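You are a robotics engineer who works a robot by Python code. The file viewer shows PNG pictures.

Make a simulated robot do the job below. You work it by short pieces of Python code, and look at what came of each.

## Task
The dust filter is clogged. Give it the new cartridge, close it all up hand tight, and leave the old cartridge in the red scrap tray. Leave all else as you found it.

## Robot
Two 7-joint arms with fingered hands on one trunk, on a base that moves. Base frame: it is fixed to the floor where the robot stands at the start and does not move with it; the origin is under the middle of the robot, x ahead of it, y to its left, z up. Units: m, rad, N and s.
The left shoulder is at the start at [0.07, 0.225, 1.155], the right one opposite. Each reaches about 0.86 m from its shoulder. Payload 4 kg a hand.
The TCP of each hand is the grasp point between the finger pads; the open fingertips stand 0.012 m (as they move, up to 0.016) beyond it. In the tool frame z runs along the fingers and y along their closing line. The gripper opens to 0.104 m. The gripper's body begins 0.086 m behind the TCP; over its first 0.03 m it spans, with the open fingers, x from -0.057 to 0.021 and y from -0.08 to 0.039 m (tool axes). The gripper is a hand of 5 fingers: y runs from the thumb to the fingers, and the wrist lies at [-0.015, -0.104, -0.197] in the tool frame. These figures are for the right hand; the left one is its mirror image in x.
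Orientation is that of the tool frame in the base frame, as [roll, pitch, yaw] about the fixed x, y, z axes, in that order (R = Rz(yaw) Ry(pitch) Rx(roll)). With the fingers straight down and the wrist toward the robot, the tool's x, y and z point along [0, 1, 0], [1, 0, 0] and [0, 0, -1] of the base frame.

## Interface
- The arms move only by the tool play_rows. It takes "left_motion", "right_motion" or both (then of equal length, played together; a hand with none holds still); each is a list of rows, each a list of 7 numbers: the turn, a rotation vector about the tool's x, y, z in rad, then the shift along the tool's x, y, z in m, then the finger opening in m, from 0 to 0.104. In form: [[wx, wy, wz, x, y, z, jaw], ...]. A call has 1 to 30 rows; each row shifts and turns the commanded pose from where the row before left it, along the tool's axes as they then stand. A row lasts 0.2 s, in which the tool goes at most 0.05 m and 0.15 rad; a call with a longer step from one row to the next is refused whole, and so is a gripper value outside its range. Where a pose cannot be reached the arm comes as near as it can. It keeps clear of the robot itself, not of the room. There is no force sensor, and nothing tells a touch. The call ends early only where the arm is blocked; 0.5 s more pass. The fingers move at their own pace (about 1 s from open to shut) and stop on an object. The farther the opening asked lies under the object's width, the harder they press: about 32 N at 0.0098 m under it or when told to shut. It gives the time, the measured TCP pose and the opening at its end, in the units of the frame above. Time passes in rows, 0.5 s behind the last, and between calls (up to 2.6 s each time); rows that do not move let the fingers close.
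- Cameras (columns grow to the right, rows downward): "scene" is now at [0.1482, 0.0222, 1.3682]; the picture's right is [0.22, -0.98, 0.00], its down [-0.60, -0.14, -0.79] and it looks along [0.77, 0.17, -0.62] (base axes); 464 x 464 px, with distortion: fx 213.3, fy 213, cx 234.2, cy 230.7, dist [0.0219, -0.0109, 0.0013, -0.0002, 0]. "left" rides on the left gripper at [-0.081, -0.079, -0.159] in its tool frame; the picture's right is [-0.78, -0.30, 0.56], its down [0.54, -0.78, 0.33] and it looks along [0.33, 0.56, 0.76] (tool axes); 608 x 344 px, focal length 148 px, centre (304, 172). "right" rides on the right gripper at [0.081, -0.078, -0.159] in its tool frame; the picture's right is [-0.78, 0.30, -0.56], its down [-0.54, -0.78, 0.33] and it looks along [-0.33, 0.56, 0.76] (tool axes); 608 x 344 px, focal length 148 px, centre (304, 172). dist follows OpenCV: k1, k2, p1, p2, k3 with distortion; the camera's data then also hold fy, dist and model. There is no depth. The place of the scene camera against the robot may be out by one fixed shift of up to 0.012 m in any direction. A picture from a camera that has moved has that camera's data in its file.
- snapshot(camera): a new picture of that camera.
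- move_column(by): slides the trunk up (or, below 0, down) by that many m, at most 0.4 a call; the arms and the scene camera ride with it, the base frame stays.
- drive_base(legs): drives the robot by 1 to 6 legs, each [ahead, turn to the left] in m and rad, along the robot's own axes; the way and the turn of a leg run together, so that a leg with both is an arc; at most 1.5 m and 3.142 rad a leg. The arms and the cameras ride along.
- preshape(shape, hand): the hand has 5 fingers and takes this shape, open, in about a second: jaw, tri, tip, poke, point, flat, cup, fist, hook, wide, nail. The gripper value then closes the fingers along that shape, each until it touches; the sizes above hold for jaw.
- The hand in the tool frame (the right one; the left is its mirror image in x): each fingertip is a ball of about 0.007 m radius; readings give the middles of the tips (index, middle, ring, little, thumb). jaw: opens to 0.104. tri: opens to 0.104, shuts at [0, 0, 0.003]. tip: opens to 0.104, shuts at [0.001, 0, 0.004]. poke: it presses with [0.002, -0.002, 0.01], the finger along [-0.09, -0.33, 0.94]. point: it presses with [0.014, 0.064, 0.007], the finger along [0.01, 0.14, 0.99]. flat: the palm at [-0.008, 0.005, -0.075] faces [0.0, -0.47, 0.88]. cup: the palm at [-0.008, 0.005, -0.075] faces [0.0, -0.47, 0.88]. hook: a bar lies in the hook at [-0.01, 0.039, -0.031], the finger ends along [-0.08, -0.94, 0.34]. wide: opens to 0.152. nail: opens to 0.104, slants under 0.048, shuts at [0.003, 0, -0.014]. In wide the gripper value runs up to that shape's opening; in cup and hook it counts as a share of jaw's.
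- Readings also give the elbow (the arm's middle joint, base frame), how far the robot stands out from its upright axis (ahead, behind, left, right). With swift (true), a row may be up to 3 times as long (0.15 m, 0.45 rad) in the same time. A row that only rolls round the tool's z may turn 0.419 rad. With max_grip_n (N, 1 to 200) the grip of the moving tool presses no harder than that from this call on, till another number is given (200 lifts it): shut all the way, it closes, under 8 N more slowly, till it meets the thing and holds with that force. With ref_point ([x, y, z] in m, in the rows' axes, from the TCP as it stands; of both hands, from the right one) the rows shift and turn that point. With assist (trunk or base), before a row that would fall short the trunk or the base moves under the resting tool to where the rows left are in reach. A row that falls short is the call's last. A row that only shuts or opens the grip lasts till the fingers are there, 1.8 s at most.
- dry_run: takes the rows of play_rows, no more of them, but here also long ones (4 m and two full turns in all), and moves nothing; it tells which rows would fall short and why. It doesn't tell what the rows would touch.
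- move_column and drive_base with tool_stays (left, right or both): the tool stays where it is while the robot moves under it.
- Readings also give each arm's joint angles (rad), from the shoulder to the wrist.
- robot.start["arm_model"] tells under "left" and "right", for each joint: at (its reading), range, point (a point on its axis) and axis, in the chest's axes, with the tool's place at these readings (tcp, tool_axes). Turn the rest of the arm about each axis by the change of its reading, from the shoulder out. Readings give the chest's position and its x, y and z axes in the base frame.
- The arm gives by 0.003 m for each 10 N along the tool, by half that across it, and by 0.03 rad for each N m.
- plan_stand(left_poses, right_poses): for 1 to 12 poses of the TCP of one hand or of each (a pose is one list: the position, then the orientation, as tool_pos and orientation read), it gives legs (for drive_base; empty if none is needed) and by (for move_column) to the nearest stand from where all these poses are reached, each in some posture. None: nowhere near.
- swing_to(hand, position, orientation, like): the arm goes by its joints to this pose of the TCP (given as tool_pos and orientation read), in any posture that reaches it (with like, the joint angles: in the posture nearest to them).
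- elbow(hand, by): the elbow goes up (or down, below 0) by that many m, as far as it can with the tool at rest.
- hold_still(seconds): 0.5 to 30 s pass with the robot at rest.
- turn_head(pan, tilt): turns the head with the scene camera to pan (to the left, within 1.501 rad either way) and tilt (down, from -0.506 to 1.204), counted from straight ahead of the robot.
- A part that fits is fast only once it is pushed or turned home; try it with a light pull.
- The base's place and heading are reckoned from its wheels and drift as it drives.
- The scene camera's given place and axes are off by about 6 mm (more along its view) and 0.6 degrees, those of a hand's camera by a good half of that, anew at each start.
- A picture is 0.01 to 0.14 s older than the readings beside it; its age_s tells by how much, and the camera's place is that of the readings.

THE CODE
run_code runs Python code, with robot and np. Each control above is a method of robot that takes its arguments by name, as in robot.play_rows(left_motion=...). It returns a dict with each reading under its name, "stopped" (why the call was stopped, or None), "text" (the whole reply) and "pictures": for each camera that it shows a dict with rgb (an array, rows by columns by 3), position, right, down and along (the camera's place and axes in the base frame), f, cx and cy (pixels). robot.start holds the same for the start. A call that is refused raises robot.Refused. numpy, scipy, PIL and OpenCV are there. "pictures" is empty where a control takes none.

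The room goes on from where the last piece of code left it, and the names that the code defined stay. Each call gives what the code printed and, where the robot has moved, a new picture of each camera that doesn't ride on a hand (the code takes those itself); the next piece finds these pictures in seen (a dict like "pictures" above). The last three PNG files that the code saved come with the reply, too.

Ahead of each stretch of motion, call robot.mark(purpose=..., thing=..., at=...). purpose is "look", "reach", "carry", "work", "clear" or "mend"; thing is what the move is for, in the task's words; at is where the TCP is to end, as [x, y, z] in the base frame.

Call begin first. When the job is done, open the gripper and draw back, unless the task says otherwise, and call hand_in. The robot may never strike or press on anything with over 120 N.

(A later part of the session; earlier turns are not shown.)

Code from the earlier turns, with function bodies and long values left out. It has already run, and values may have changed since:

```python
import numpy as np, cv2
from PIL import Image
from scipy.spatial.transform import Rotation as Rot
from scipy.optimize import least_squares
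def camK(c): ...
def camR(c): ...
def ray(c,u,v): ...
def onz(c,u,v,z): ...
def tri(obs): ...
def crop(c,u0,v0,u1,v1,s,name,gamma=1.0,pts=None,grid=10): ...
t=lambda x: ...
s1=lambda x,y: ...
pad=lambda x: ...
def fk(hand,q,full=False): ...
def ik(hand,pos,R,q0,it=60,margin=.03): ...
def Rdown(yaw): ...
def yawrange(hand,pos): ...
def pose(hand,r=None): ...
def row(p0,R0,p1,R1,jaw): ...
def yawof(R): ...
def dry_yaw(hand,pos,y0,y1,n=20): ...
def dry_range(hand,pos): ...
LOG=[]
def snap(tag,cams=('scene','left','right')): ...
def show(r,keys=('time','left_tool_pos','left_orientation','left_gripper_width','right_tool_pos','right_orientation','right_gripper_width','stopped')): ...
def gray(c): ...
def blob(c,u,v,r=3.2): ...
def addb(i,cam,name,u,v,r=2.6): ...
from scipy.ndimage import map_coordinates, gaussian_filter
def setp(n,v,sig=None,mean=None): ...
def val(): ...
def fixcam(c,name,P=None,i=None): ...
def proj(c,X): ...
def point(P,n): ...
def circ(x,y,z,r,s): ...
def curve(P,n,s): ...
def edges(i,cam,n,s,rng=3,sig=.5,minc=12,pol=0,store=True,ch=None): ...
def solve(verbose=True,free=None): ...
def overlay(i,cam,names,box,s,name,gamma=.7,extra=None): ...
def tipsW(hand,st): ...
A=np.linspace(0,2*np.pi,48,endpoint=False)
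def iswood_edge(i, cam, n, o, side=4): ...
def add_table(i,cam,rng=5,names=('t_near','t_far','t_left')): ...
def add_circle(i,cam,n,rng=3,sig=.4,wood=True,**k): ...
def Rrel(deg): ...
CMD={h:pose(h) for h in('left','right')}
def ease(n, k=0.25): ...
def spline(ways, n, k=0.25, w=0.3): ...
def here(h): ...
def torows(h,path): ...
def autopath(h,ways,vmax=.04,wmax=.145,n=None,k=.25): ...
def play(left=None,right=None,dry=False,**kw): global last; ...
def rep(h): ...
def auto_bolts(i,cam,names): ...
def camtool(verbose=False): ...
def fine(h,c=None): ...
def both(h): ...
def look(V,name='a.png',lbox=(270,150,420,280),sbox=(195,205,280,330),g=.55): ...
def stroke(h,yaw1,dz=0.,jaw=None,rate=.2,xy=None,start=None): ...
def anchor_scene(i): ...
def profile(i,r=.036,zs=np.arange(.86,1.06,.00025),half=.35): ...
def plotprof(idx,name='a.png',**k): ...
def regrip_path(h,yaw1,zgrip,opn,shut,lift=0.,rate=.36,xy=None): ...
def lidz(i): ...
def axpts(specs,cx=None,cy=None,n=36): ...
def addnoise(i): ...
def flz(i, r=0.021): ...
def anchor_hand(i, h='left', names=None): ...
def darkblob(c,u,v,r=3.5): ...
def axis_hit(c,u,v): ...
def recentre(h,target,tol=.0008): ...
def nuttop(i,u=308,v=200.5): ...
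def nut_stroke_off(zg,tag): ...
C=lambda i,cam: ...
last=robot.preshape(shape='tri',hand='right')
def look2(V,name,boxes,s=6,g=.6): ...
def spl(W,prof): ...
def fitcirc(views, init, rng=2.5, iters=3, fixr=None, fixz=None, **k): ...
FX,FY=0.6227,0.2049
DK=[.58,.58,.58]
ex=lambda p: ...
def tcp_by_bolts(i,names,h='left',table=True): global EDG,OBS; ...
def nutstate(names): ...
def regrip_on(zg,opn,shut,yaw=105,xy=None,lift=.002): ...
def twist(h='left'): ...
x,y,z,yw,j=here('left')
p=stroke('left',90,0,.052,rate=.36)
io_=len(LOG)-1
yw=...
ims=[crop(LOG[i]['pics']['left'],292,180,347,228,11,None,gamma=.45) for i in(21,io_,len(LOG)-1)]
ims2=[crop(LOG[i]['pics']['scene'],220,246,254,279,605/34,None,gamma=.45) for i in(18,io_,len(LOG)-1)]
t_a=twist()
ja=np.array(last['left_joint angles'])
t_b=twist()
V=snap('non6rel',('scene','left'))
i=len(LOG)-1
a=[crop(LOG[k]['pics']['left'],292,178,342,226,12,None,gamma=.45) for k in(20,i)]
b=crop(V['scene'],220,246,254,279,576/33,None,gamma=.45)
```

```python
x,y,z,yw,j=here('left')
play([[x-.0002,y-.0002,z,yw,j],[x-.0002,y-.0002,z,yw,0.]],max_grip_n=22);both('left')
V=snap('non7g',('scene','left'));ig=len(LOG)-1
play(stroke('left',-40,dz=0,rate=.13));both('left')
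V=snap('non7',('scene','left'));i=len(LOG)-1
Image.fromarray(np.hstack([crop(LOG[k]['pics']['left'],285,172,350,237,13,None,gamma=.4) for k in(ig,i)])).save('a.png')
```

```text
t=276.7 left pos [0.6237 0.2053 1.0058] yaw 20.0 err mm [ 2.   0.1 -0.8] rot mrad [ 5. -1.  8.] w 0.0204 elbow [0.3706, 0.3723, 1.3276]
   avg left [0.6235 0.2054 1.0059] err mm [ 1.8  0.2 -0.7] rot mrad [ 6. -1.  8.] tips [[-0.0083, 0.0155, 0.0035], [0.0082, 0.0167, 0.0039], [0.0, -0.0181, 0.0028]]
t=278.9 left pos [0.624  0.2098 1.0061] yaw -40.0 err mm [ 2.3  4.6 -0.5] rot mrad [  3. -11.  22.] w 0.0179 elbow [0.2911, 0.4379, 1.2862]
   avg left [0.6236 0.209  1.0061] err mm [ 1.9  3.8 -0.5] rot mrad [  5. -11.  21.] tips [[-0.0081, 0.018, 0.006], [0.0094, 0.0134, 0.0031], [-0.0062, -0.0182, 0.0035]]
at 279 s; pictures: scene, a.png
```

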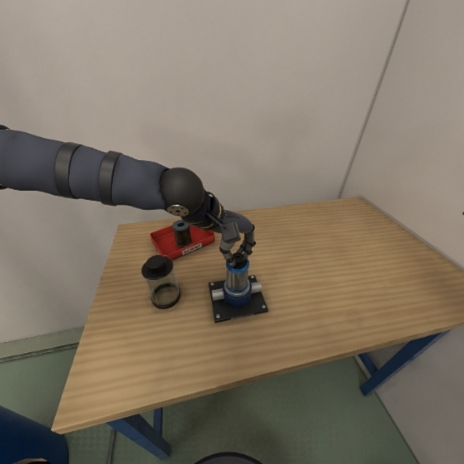

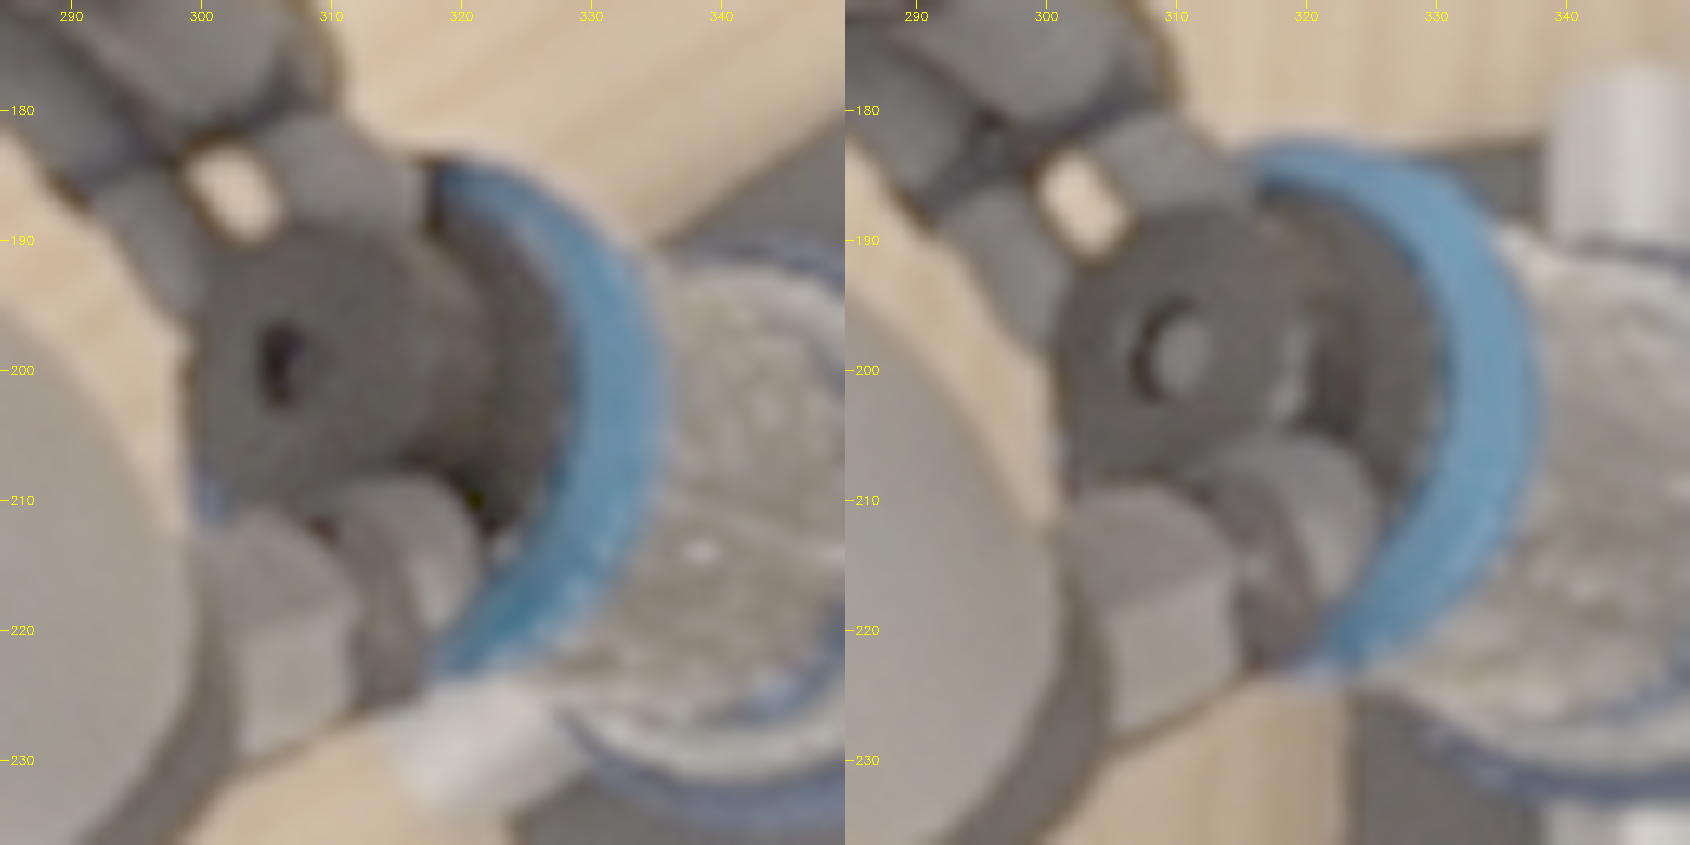

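```python
x,y,z,yw,j=here('left')
play([[x,y,z,yw,.04]]);both('left')
play([[x,y,z,yw,0.]],max_grip_n=200);both('left')
play(stroke('left',-78,dz=0,rate=.11));both('left')
V=snap('non8',('scene','left'));i=len(LOG)-1
look2(V,'a.png',[('left',(280,165,405,270)),('scene',(205,225,275,330))],s=9,g=.5)
```

```text
t=280.4 left pos [0.6224 0.2058 1.0065] yaw -40.0 err mm [ 0.7  0.6 -0.1] rot mrad [ 2. -4. 10.] w 0.0409 elbow [0.2911, 0.4379, 1.2862]
   avg left [0.6222 0.2055 1.0063] err mm [ 0.5  0.3 -0.3] rot mrad [ 3. -5. 10.] tips [[-0.0079, 0.0278, 0.0036], [0.009, 0.0269, 0.0037], [-0.0003, -0.0278, 0.0025]]
t=281.7 left pos [0.6226 0.2058 1.0064] yaw -40.0 err mm [ 0.9  0.6 -0.2] rot mrad [ 2. -4. 10.] w 0.0228 elbow [0.2961, 0.436, 1.2864]
   avg left [0.6223 0.2055 1.0062] err mm [ 0.6  0.3 -0.4] rot mrad [ 3. -5. 10.] tips [[-0.0092, 0.0177, 0.0044], [0.0087, 0.0176, 0.0039], [-0.0006, -0.0185, 0.003]]
t=283.6 left pos [0.6278 0.2101 1.0062] yaw -78.0 err mm [ 6.1  4.9 -0.4] rot mrad [ -6. -10.  25.] w 0.0182 elbow [0.3025, 0.4529, 1.2346]
   avg left [0.6272 0.2098 1.006 ] err mm [ 5.5  4.6 -0.6] rot mrad [ -6. -10.  24.] tips [[-0.0079, 0.0186, 0.0035], [0.0087, 0.0128, 0.0031], [-0.0121, -0.016, 0.002]]
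at 284 s; pictures: scene, a.png
```

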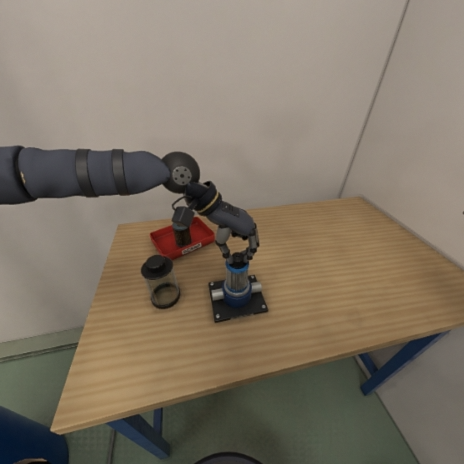

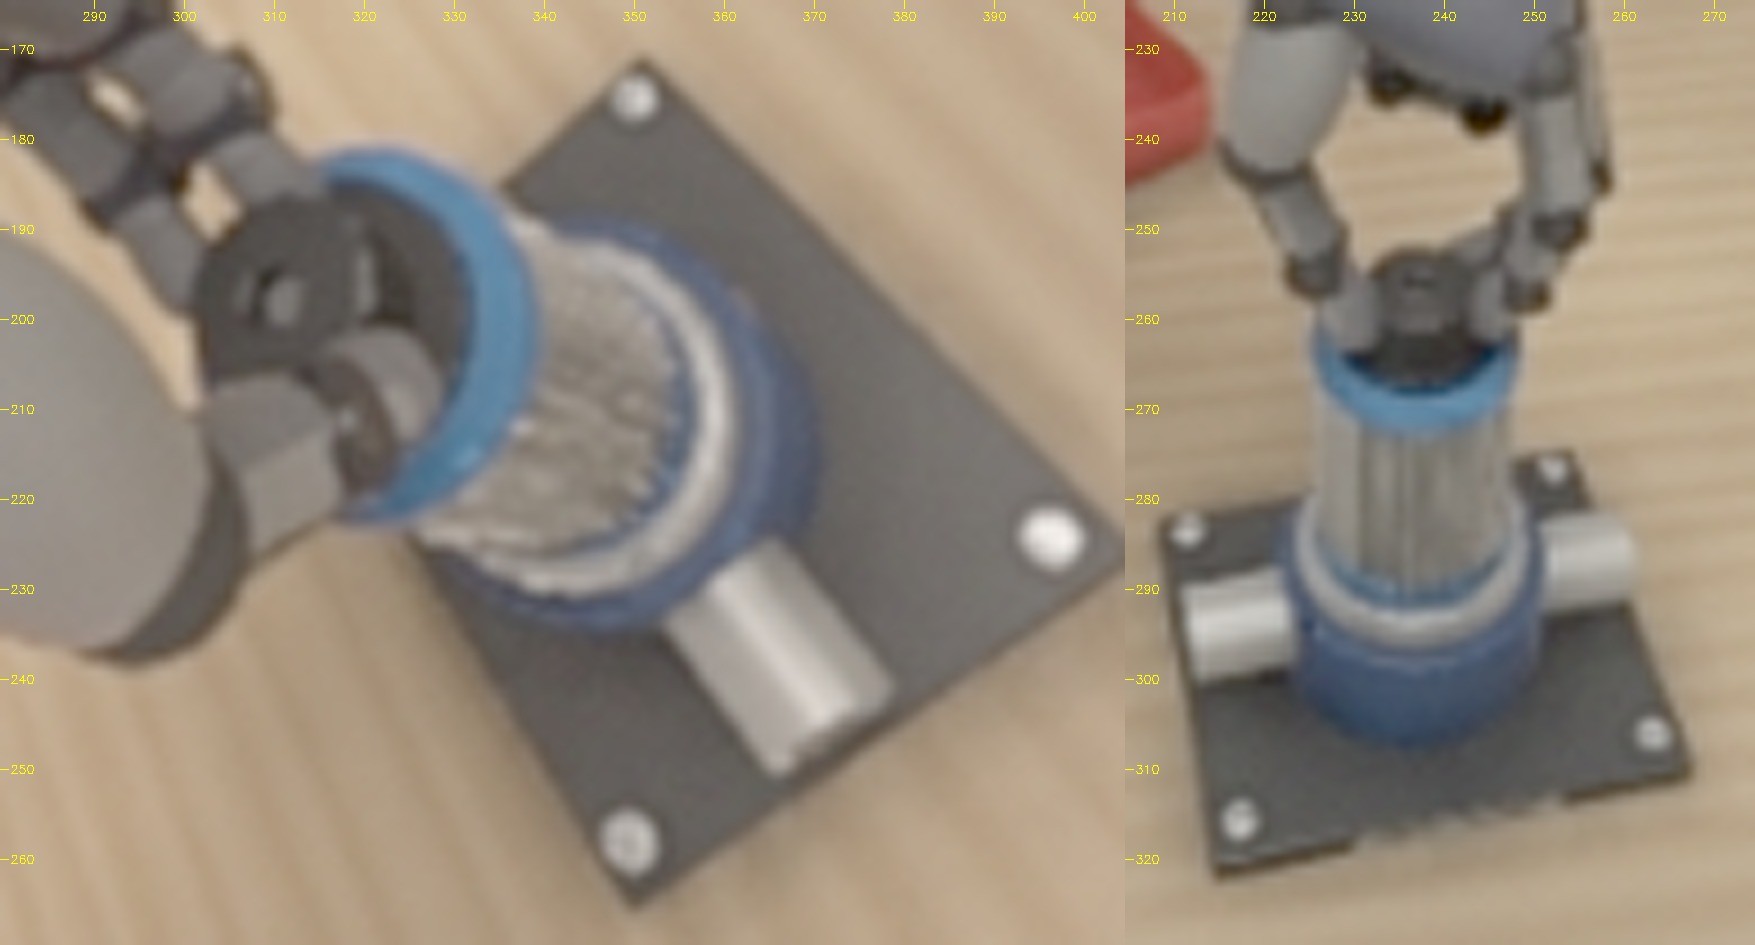

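```python
cl=fixcam(LOG[19]['pics']['left'],'left');cs=anchor_scene(43);cr=C(43,'right')
lid=fitcirc([(cl,lambda u,v,n:n[1]<-.3 and n[0]>-.3 and v<190 or (n[1]>.8),DK),(cs,lambda u,v,n:abs(n[0])>.75,DK),(cr,lambda u,v,n:abs(n[0])>.6,DK)],[.507,.359,.972,.0368],fixr=.0368);print(lid)
BX,BY=lid[0][:2]
robot.mark(purpose='clear',thing='cartridge nut',at=[FX,FY,1.04])
x,y,z,yw,j=here('left')
play([[x,y,z,yw,.05]]);both('left')
snap('nut_done',('scene','left'))
robot.mark(purpose='reach',thing='filter bowl',at=[float(BX),float(BY),.9865])
p=autopath('left',[[x,y,1.035,-76,.055],[.575,.27,1.055,-62,.062],[BX+.004,BY-.006,1.04,-46,.064],[BX-.0008,BY,1.015,-45,.064],[BX-.0008,BY,.9865,-45,.062]],vmax=.025)
play(p);both('left')
V=snap('bowl_open',('scene','left'));i=len(LOG)-1
cs=anchor_scene(i);cl=fixcam(V['left'],'left');pts=circ(*lid[0],A)
a=crop(cl,280,160,380,250,8,None,gamma=.5,pts=proj(cl,pts));b=crop(cs,218,246,256,310,11.25,None,gamma=.5);c=crop(LOG[18]['pics']['scene'],218,246,256,310,11.25,None,gamma=.5)
Image.fromarray(np.hstack([a,b,c])).save('a.png');print(flz(i),flz(18))
```

```text
(array([0.507 , 0.3598, 0.9717, 0.0367]), 54, 0.35)
t=285.2 left pos [0.6231 0.2057 1.0071] yaw -78.0 err mm [1.4 0.5 0.5] rot mrad [-1.  0.  8.] w 0.0499 elbow [0.3015, 0.4537, 1.2351]
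   avg left [0.6226 0.2055 1.0062] err mm [ 0.9  0.3 -0.4] rot mrad [-0.  0.  7.] tips [[-0.0082, 0.0318, 0.0034], [0.009, 0.032, 0.0037], [-0.0015, -0.0326, 0.0026]]
t=289.0 left pos [0.5064 0.3587 0.9856] yaw -45.0 err mm [ 0.2 -1.1 -0.9] rot mrad [ 3. -2.  9.] w 0.0619 elbow [0.1064, 0.4758, 1.1843]
   avg left [0.5056 0.3588 0.9862] err mm [-0.6 -1.1 -0.3] rot mrad [ 2. -1.  9.] tips [[-0.0082, 0.0379, 0.0037], [0.0089, 0.0378, 0.0039], [0.0005, -0.0385, 0.0036]]
0.9913 0.9908
at 289 s; pictures: scene, a.png
```

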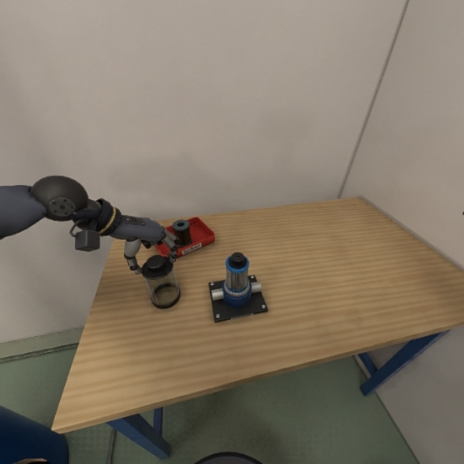

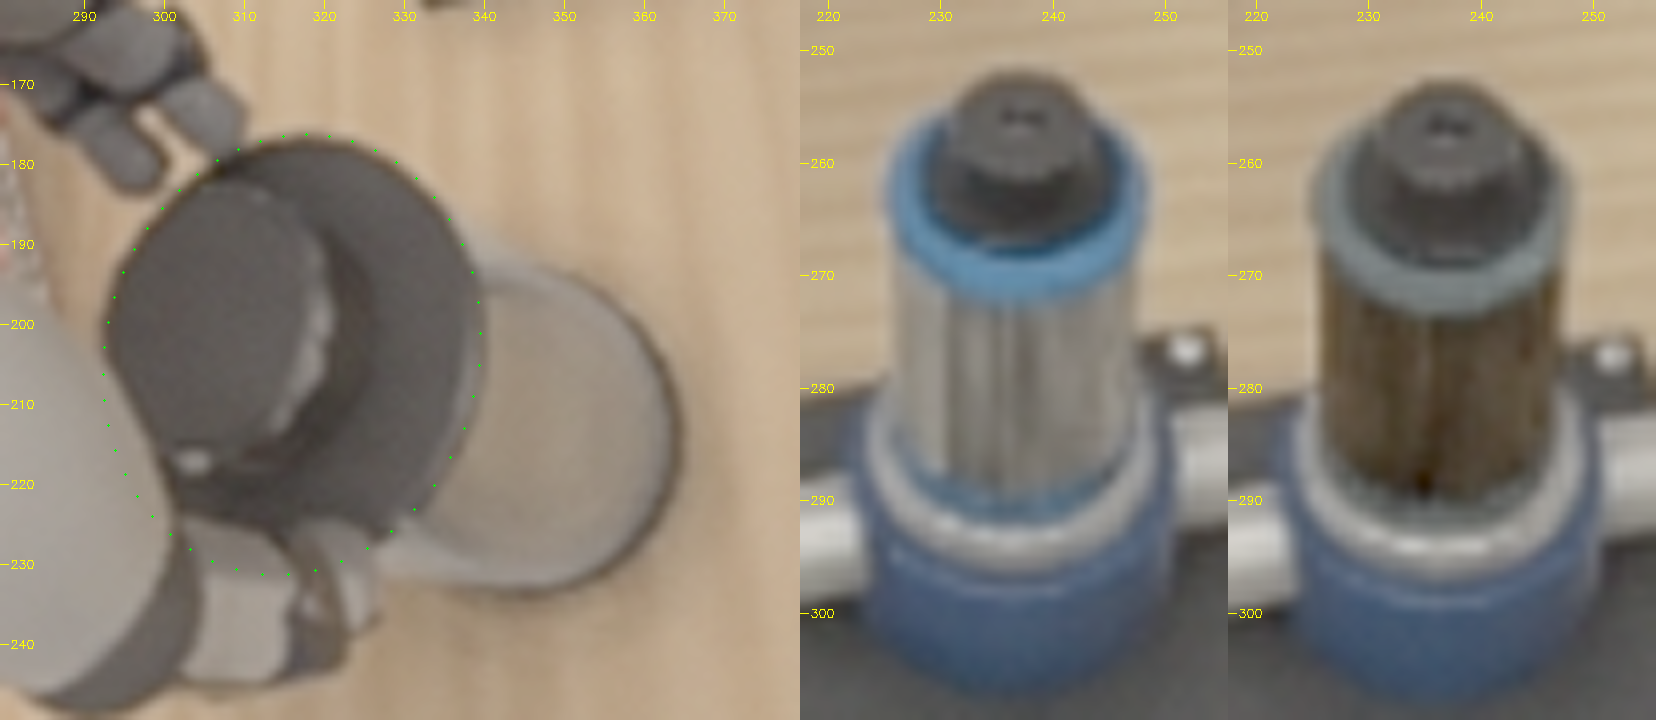

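```python
i=len(LOG)-1;out=[]
for k in(19,i):
    c,_=tcp_by_bolts(k,['nl','fl','nr']);cs=anchor_scene(k)
    u,v=proj(c,[FX,FY,1.0])[0];u=int(u);v=int(v)
    cen=proj(c,[[FX,FY,1.009],[FX,FY,1.05]]);up=cen[1]-cen[0];up/=np.linalg.norm(up)
    # silhouette of the nut's top against the table, along the axis
    zs=np.arange(1.0,1.04,.0001);res=[]
    for cam in(c,cs):
        a0=np.arctan2(FY-cam['position'][1],FX-cam['position'][0]);g=0
        for a in np.linspace(a0-.5,a0+.5,9):
            uv=proj(cam,np.c_[FX+.0145*np.cos(a)+0*zs,FY+.0145*np.sin(a)+0*zs,zs]);g=g+map_coordinates(gray(cam),[uv[:,1],uv[:,0]],order=3)
        res.append(round(zs[np.argmax(g>(g[20:50].mean()+g[-60:].mean())/2)],4))
    print(k,res)
    out.append(crop(c,u-22,v-20,u+38,v+55,11,None,gamma=.5,pts=proj(c,axpts([(1.0095,.0145),(.9905,.0217),(.986,.028),(.911,.028)],n=20))))
Image.fromarray(np.hstack(out)).save('a.png')
robot.snapshot(camera='scene');
```

```text
19 [np.float64(1.01), np.float64(1.0107)]
67 [np.float64(1.0106), np.float64(1.0107)]
at 289 s; pictures: a.png
```

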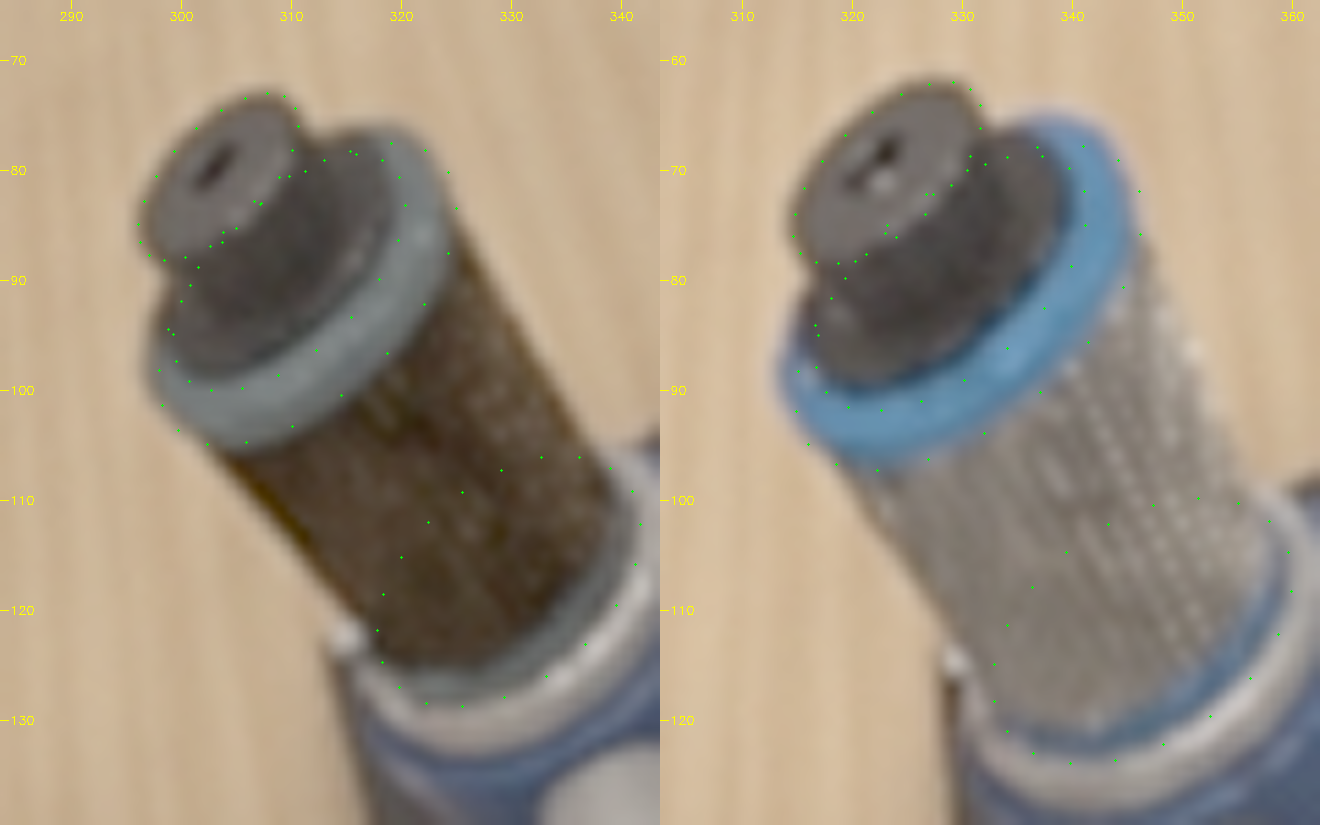

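```python
w=recentre('left',(BX,BY));gx,gy=FX-.0007,FY+.0007
for yf in(105,90,75,60):
    r=play([[*w[:2],1.05,-30,.015],[.53,.33,1.16,10,.015],[.58,.26,1.175,yf-25,.015],[gx,gy,1.175,yf,.015],[gx,gy,1.15,yf,.015],[gx,gy,1.12,yf,.015],[gx,gy,1.09,yf,.015],[gx,gy,1.06,yf,.015],[gx,gy,1.04,yf,.015]],dry=True)
    if 'every row' in r['text']:break
print(yf)
play([w,[*w[:4],.015]],max_grip_n=26);both('left')
snap('bowl_grip',('scene','left'))
if last['left_gripper_width']>.022:
    robot.mark(purpose='carry',thing='filter bowl',at=[FX,FY,1.043])
    p=autopath('left',[[*w[:2],1.02,-43,.015],[w[0]+.012,w[1]-.016,1.13,0,.015],[.575,.268,1.175,yf-40,.015],[gx,gy,1.175,yf,.015],[gx,gy,1.165,yf,.015]],vmax=.025,wmax=.13)
    play(p);both('left');print(last['left_joint angles'])
    V=snap('bowl_over',('scene','left'))
    look2(V,'a.png',[('left',(280,160,410,280)),('scene',(200,170,275,330))],s=7,g=.6)
```

```text
avg left [0.5056 0.3588 0.9862] err mm [-0.6 -1.1 -0.3] rot mrad [ 2. -1.  9.] tips [[-0.0082, 0.0379, 0.0037], [0.0089, 0.0378, 0.0039], [0.0005, -0.0385, 0.0036]]
dry 9 every row is in reach
left fingertips at the last pose, as now bent (base frame): [[0.604, 0.24, 1.036], [0.592, 0.229, 1.036], [0.609, 0.184, 1.096], [0.601, 0.176, 1.102], [0.649, 0.176, 1.037]]
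105
t=290.9 left pos [0.5076 0.3608 0.9859] yaw -45.0 err mm [ 0.3  0.1 -0.6] rot mrad [ 3. -0.  9.] w 0.0308 elbow [0.1104, 0.4778, 1.1851]
   avg left [0.5067 0.3603 0.9852] err mm [-0.6 -0.4 -1.3] rot mrad [3. 1. 8.] tips [[-0.0097, 0.0225, 0.0048], [0.0073, 0.0238, 0.0036], [0.001, -0.0253, 0.0038]]
t=297.5 left pos [0.6215 0.2083 1.1763] yaw 102.9 err mm [ 2.1 -0.7  1.3] rot mrad [1. 1. 8.] w 0.0301 elbow [0.3924, 0.2406, 1.3997]
t=298.8 left pos [0.6246 0.2051 1.1657] yaw 105.0 err mm [ 2.6 -0.5  0.7] rot mrad [ 1. -0.  7.] w 0.0301 elbow [0.3964, 0.2369, 1.397]
   avg left [0.6244 0.2047 1.1657] err mm [ 2.4 -0.9  0.7] rot mrad [-0. -0.  9.] tips [[-0.0097, 0.0225, 0.0048], [0.0076, 0.0225, 0.004], [-0.001, -0.0261, 0.0027]]
[2.431, -0.003, -2.232, 1.274, 2.318, -1.991, 2.677]
at 299 s; pictures: scene, a.png
```

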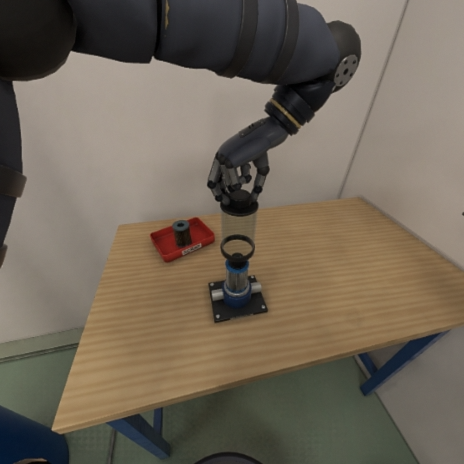

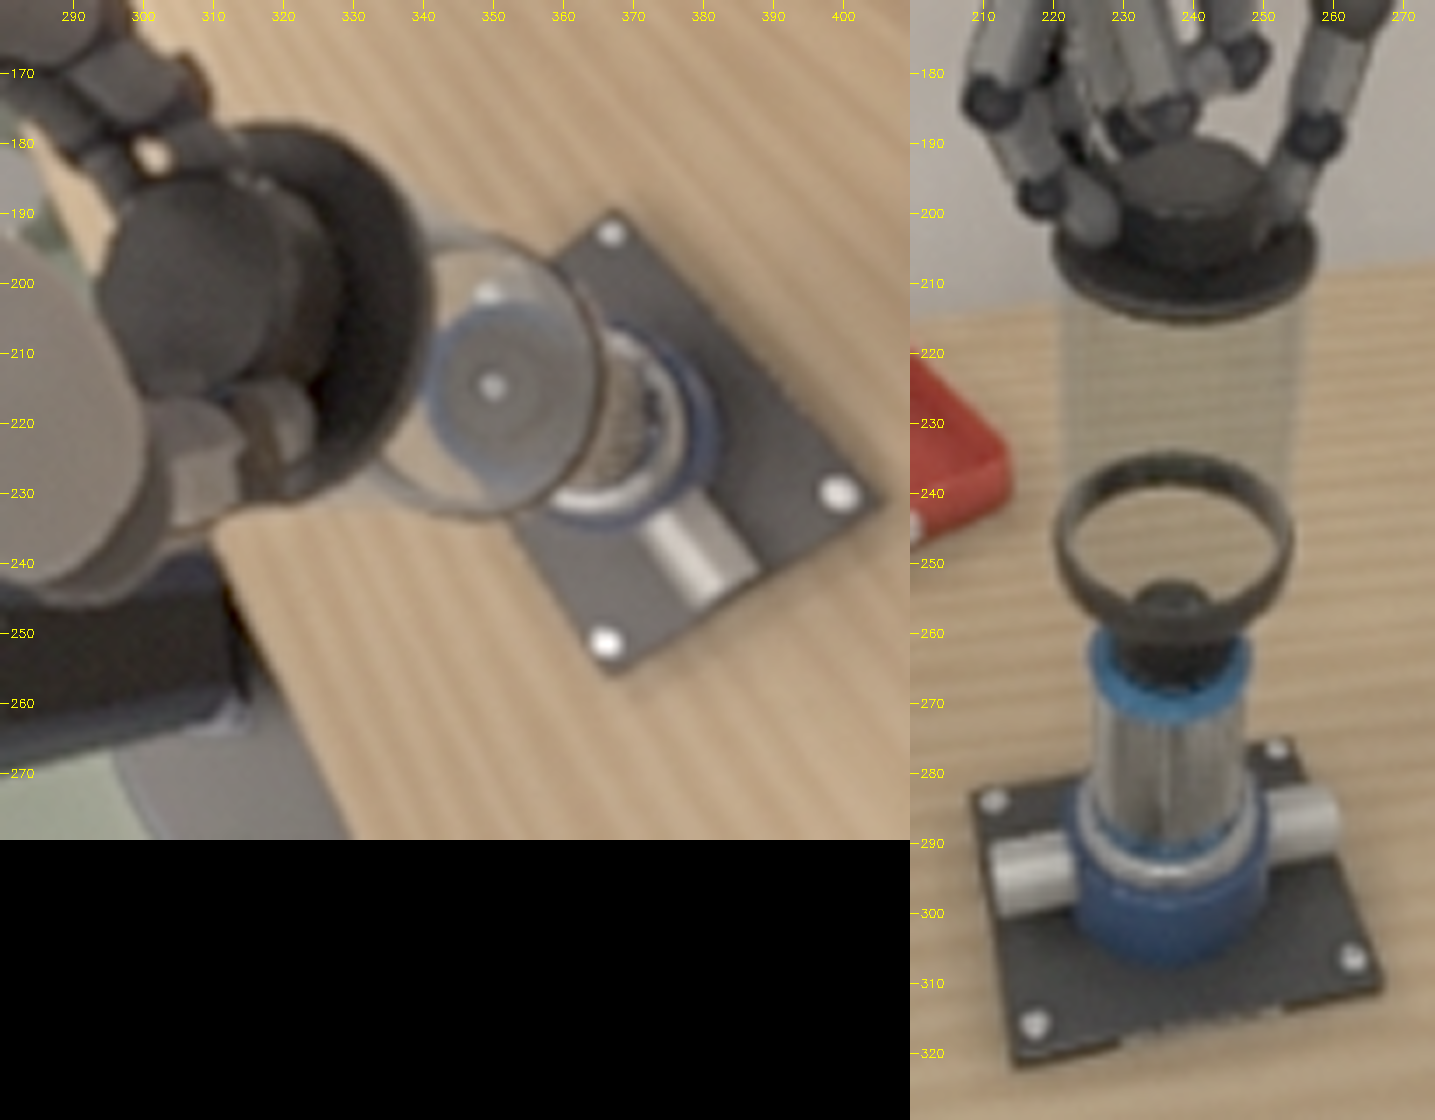

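```python
def fitring(views,init,h,rng=2.5,fixr=None):
    # silhouette of a short upright cylinder: x,y,z_bottom,r ; height h
    P=np.array(init,float)
    for it in range(3):
        D=[]
        for c,keep in views:
            im=gaussian_filter(gray(c),.5);d=np.arange(-rng,rng+.01,.1) if it==0 else np.arange(-1.6,1.61,.1)
            cen=proj(c,[P[:3],P[:3]+[0,0,h]]);up=cen[1]-cen[0]
            for dz in(0,h):
                Q=P+[0,0,dz,0];uv=proj(c,circ(*Q,A));tg=proj(c,circ(*Q,A+1e-3))-uv;tg/=np.linalg.norm(tg,axis=1)[:,None];nr=np.c_[tg[:,1],-tg[:,0]]
                nr*=np.sign(((uv-uv.mean(0))*nr).sum(1))[:,None]
                for q in range(len(A)):
                    if (nr[q]@up>0)!=(dz>0) or not keep(*uv[q],nr[q]):continue
                    f=lambda dd:map_coordinates(im,[uv[q,1]+dd*nr[q,1],uv[q,0]+dd*nr[q,0]],order=1)
                    g=f(d+.6)-f(d-.6);j=g.argmax()
                    if g[j]<4 or j<2 or j>len(d)-3:continue
                    w=np.clip(g-.7*g[j],0,None)*(abs(d-d[j])<1.5);D.append((c,A[q],dz,uv[q]+(w*d).sum()/w.sum()*nr[q],nr[q]))
        def res(x):
            r=[(proj(c,circ(*(x+[0,0,dz,0]),np.array([s])))[0]-e)@n/.3 for c,s,dz,e,n in D]
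            if fixr:r.append((x[3]-fixr)/.0001)
            return np.array(r)
        P=least_squares(res,P,loss='soft_l1',x_scale=.001).x
    return P,len(D),round(float(np.sqrt(np.mean(res(P)**2))*.3),2)
i=len(LOG)-1;cl,pt=tcp_by_bolts(i,['fr','nr','fl']);cs=anchor_scene(i);print('tcp',pt)
rim=fitring([(cs,lambda u,v,n:n[1]<.75),(cl,lambda u,v,n:u>340 and (n[0]>.2 or abs(n[1])>.9))],[pt[0],pt[1],pt[2]-.136,.0375],.010);print('rim',rim,rim[0][:3]-[FX,FY,pt[2]])
lid=fitring([(cs,lambda u,v,n:n[1]>0),(cl,lambda u,v,n:u>313 and not(v>225 and u<320))],[pt[0],pt[1],pt[2]-.017,.037],.004);print('lid',lid,lid[0][:3]-[FX,FY,pt[2]])
pts=np.vstack([circ(*rim[0],A[::2]),circ(*(rim[0]+[0,0,.01,0]),A[::2]),circ(*lid[0],A[::2])])
Image.fromarray(np.hstack([crop(cl,285,165,385,245,10,None,gamma=.6,pts=proj(cl,pts)),crop(cs,210,185,265,265,10,None,gamma=.6,pts=proj(cs,pts))])).save('a.png')
robot.snapshot(camera='scene');
```

```text
tcp [0.6232 0.2047 1.1654]
rim (array([0.624 , 0.2059, 1.0351, 0.0381]), 62, 0.32) [ 0.0013  0.001  -0.1303]
lid (array([0.6237, 0.2042, 1.1489, 0.0364]), 46, 0.16) [ 0.001  -0.0007 -0.0165]
at 299 s; pictures: a.png
```

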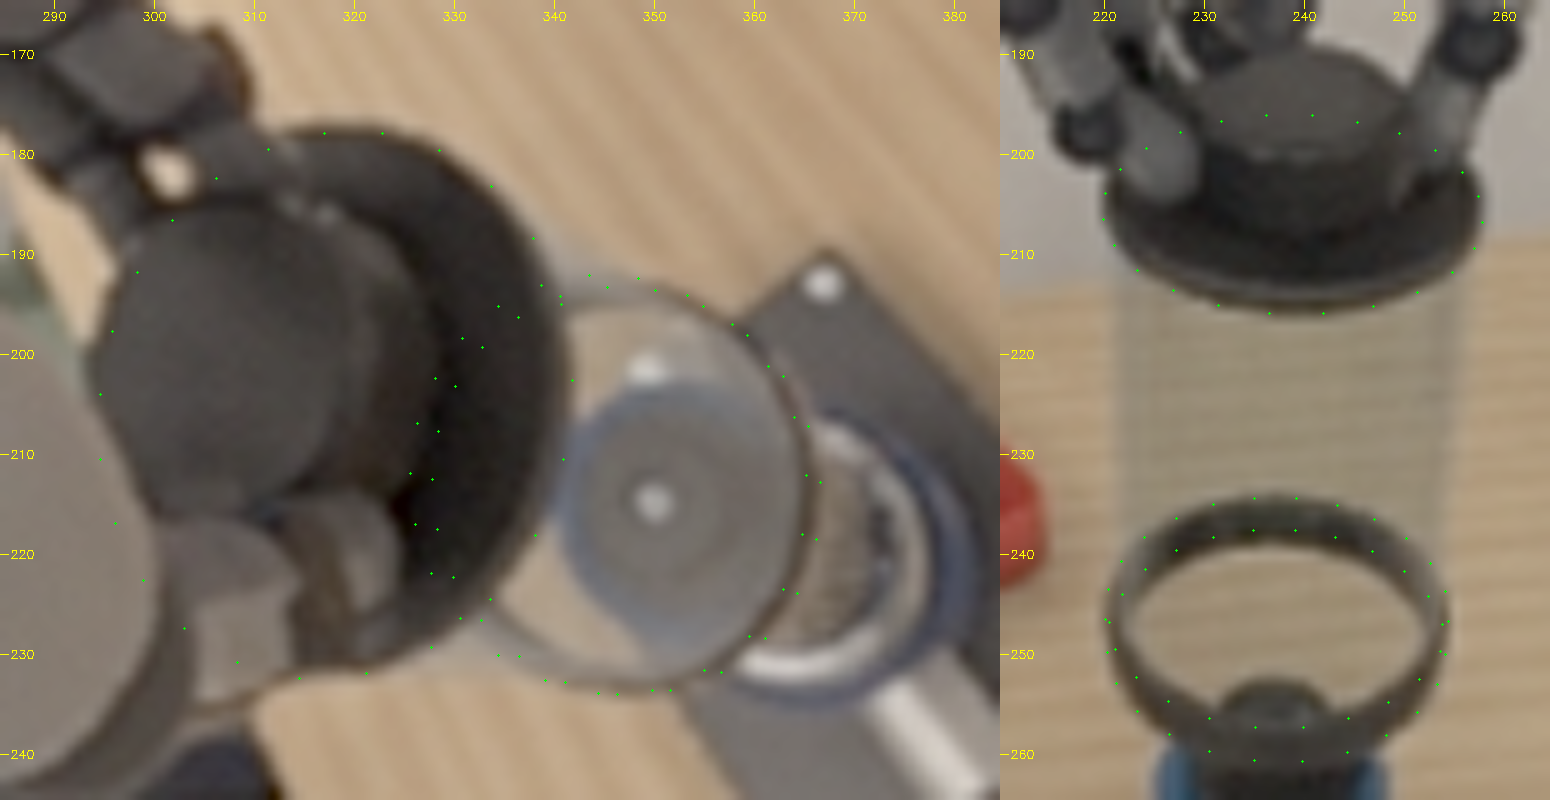

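```python
x,y,z,yw,j=here('left')
p=autopath('left',[[x-.0012,y,1.145,yw,j],[x-.0012,y,1.115,yw,j]],vmax=.009)
play(p);pp,_=both('left')
if pp[2]-CMD['left'][0][2]<.0025:
    play(autopath('left',[[x-.0006,y-.0002,1.052,yw,j]],vmax=.012));both('left')
V=snap('bowl_near',('scene','left'));i=len(LOG)-1
cl,pt=tcp_by_bolts(i,['fr','nr','fl']);cs=anchor_scene(i);print(pt)
pts=axpts([(pt[2]-.134,.0375),(pt[2]-.0165,.0364)],n=24)
Image.fromarray(np.hstack([crop(cl,285,165,385,245,11,None,gamma=.6,pts=proj(cl,pts)),crop(cs,210,230,265,310,11,None,gamma=.6,pts=proj(cs,pts))])).save('a.png')
```

```text
t=300.6 left pos [0.6223 0.2054 1.1158] yaw 105.0 err mm [ 1.5 -0.2  0.8] rot mrad [ 1. -0.  7.] w 0.0301 elbow [0.4043, 0.2484, 1.3824]
   avg left [0.6217 0.205  1.1157] err mm [ 0.9 -0.6  0.7] rot mrad [ 0. -0.  8.] tips [[-0.0097, 0.0225, 0.0048], [0.0076, 0.0225, 0.004], [-0.001, -0.0261, 0.0027]]
t=302.2 left pos [0.6242 0.2064 1.053 ] yaw 105.0 err mm [2.8 1.  1. ] rot mrad [ 1. -0.  7.] w 0.0301 elbow [0.4248, 0.2556, 1.3632]
   avg left [0.623  0.2058 1.0531] err mm [1.6 0.4 1.1] rot mrad [1. 0. 8.] tips [[-0.0097, 0.0225, 0.0048], [0.0076, 0.0225, 0.004], [-0.001, -0.0261, 0.0027]]
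[0.6215 0.2052 1.0524]
at 302 s; pictures: scene, a.png
```

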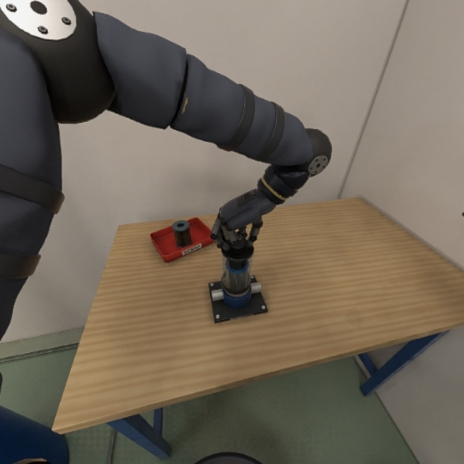

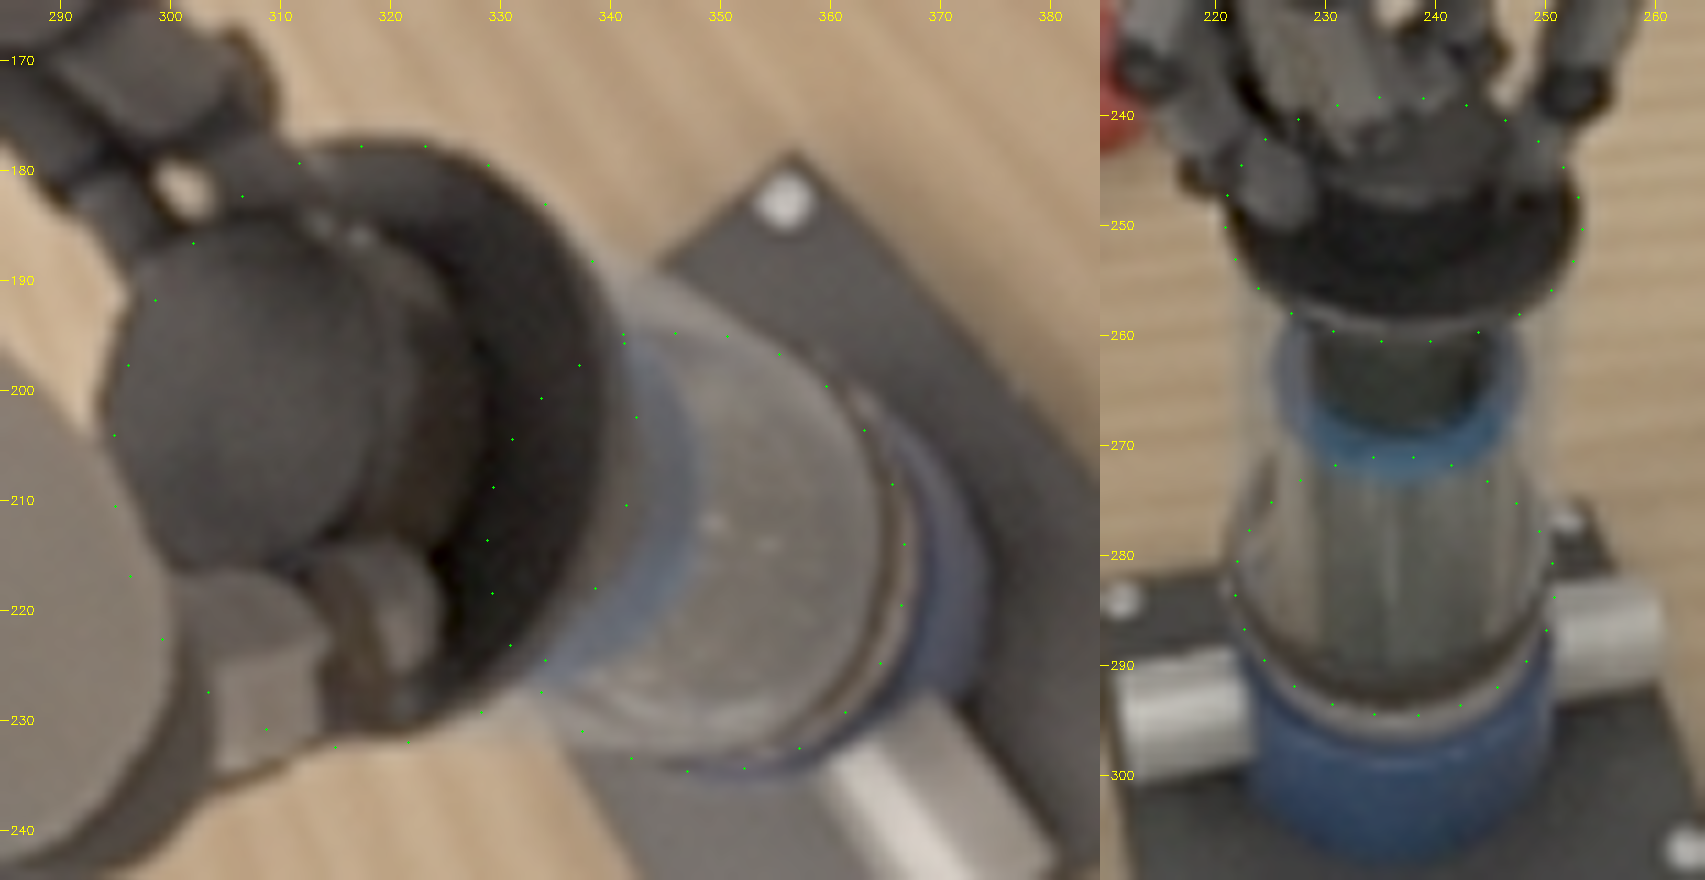

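```python
x,y,z,yw,j=here('left')
play([[x+.0003,y-.0013,zz,yw,j] for zz in(1.0505,1.048,1.045,1.042,1.0398)]);both('left')
V=snap('bowl_on',('scene','left'));i=len(LOG)-1
def lidz(i):
    zs,pp=profile(i,zs=np.arange(1.017,1.037,.0001));return round(zs[pp.mean(0).argmax()],4)
print([(k,LOG[k]['tag'],lidz(k)) for k in(1,4,9,12,13,i)])
plotprof([1,12,i],'b.png')
Image.fromarray(np.hstack([crop(V['left'],285,165,385,245,9,None,gamma=.6),crop(V['scene'],210,230,265,310,9,None,gamma=.6),crop(LOG[9]['pics']['scene'],210,230,265,310,9,None,gamma=.6)])).save('a.png')
```

```text
t=303.6 left pos [0.625  0.2056 1.0424] yaw 105.0 err mm [3.3 1.5 2.6] rot mrad [ 4. -3.  8.] w 0.0309 elbow [0.427, 0.2539, 1.3582]
   avg left [0.6242 0.2058 1.0419] err mm [2.5 1.7 2.1] rot mrad [ 2. -3.  8.] tips [[-0.0085, 0.0231, 0.0042], [0.0083, 0.0244, 0.0041], [-0.0016, -0.0243, 0.0031]]
[(1, 'stand', np.float64(1.0236)), (4, 'grip', np.float64(1.023)), (9, 'turn2', np.float64(1.0279)), (12, 'bowl_up', np.float64(1.0296)), (13, 'grip4', np.float64(1.0286)), (71, 'bowl_on', np.float64(1.0292))]
at 304 s; pictures: scene, b.png, a.png
```

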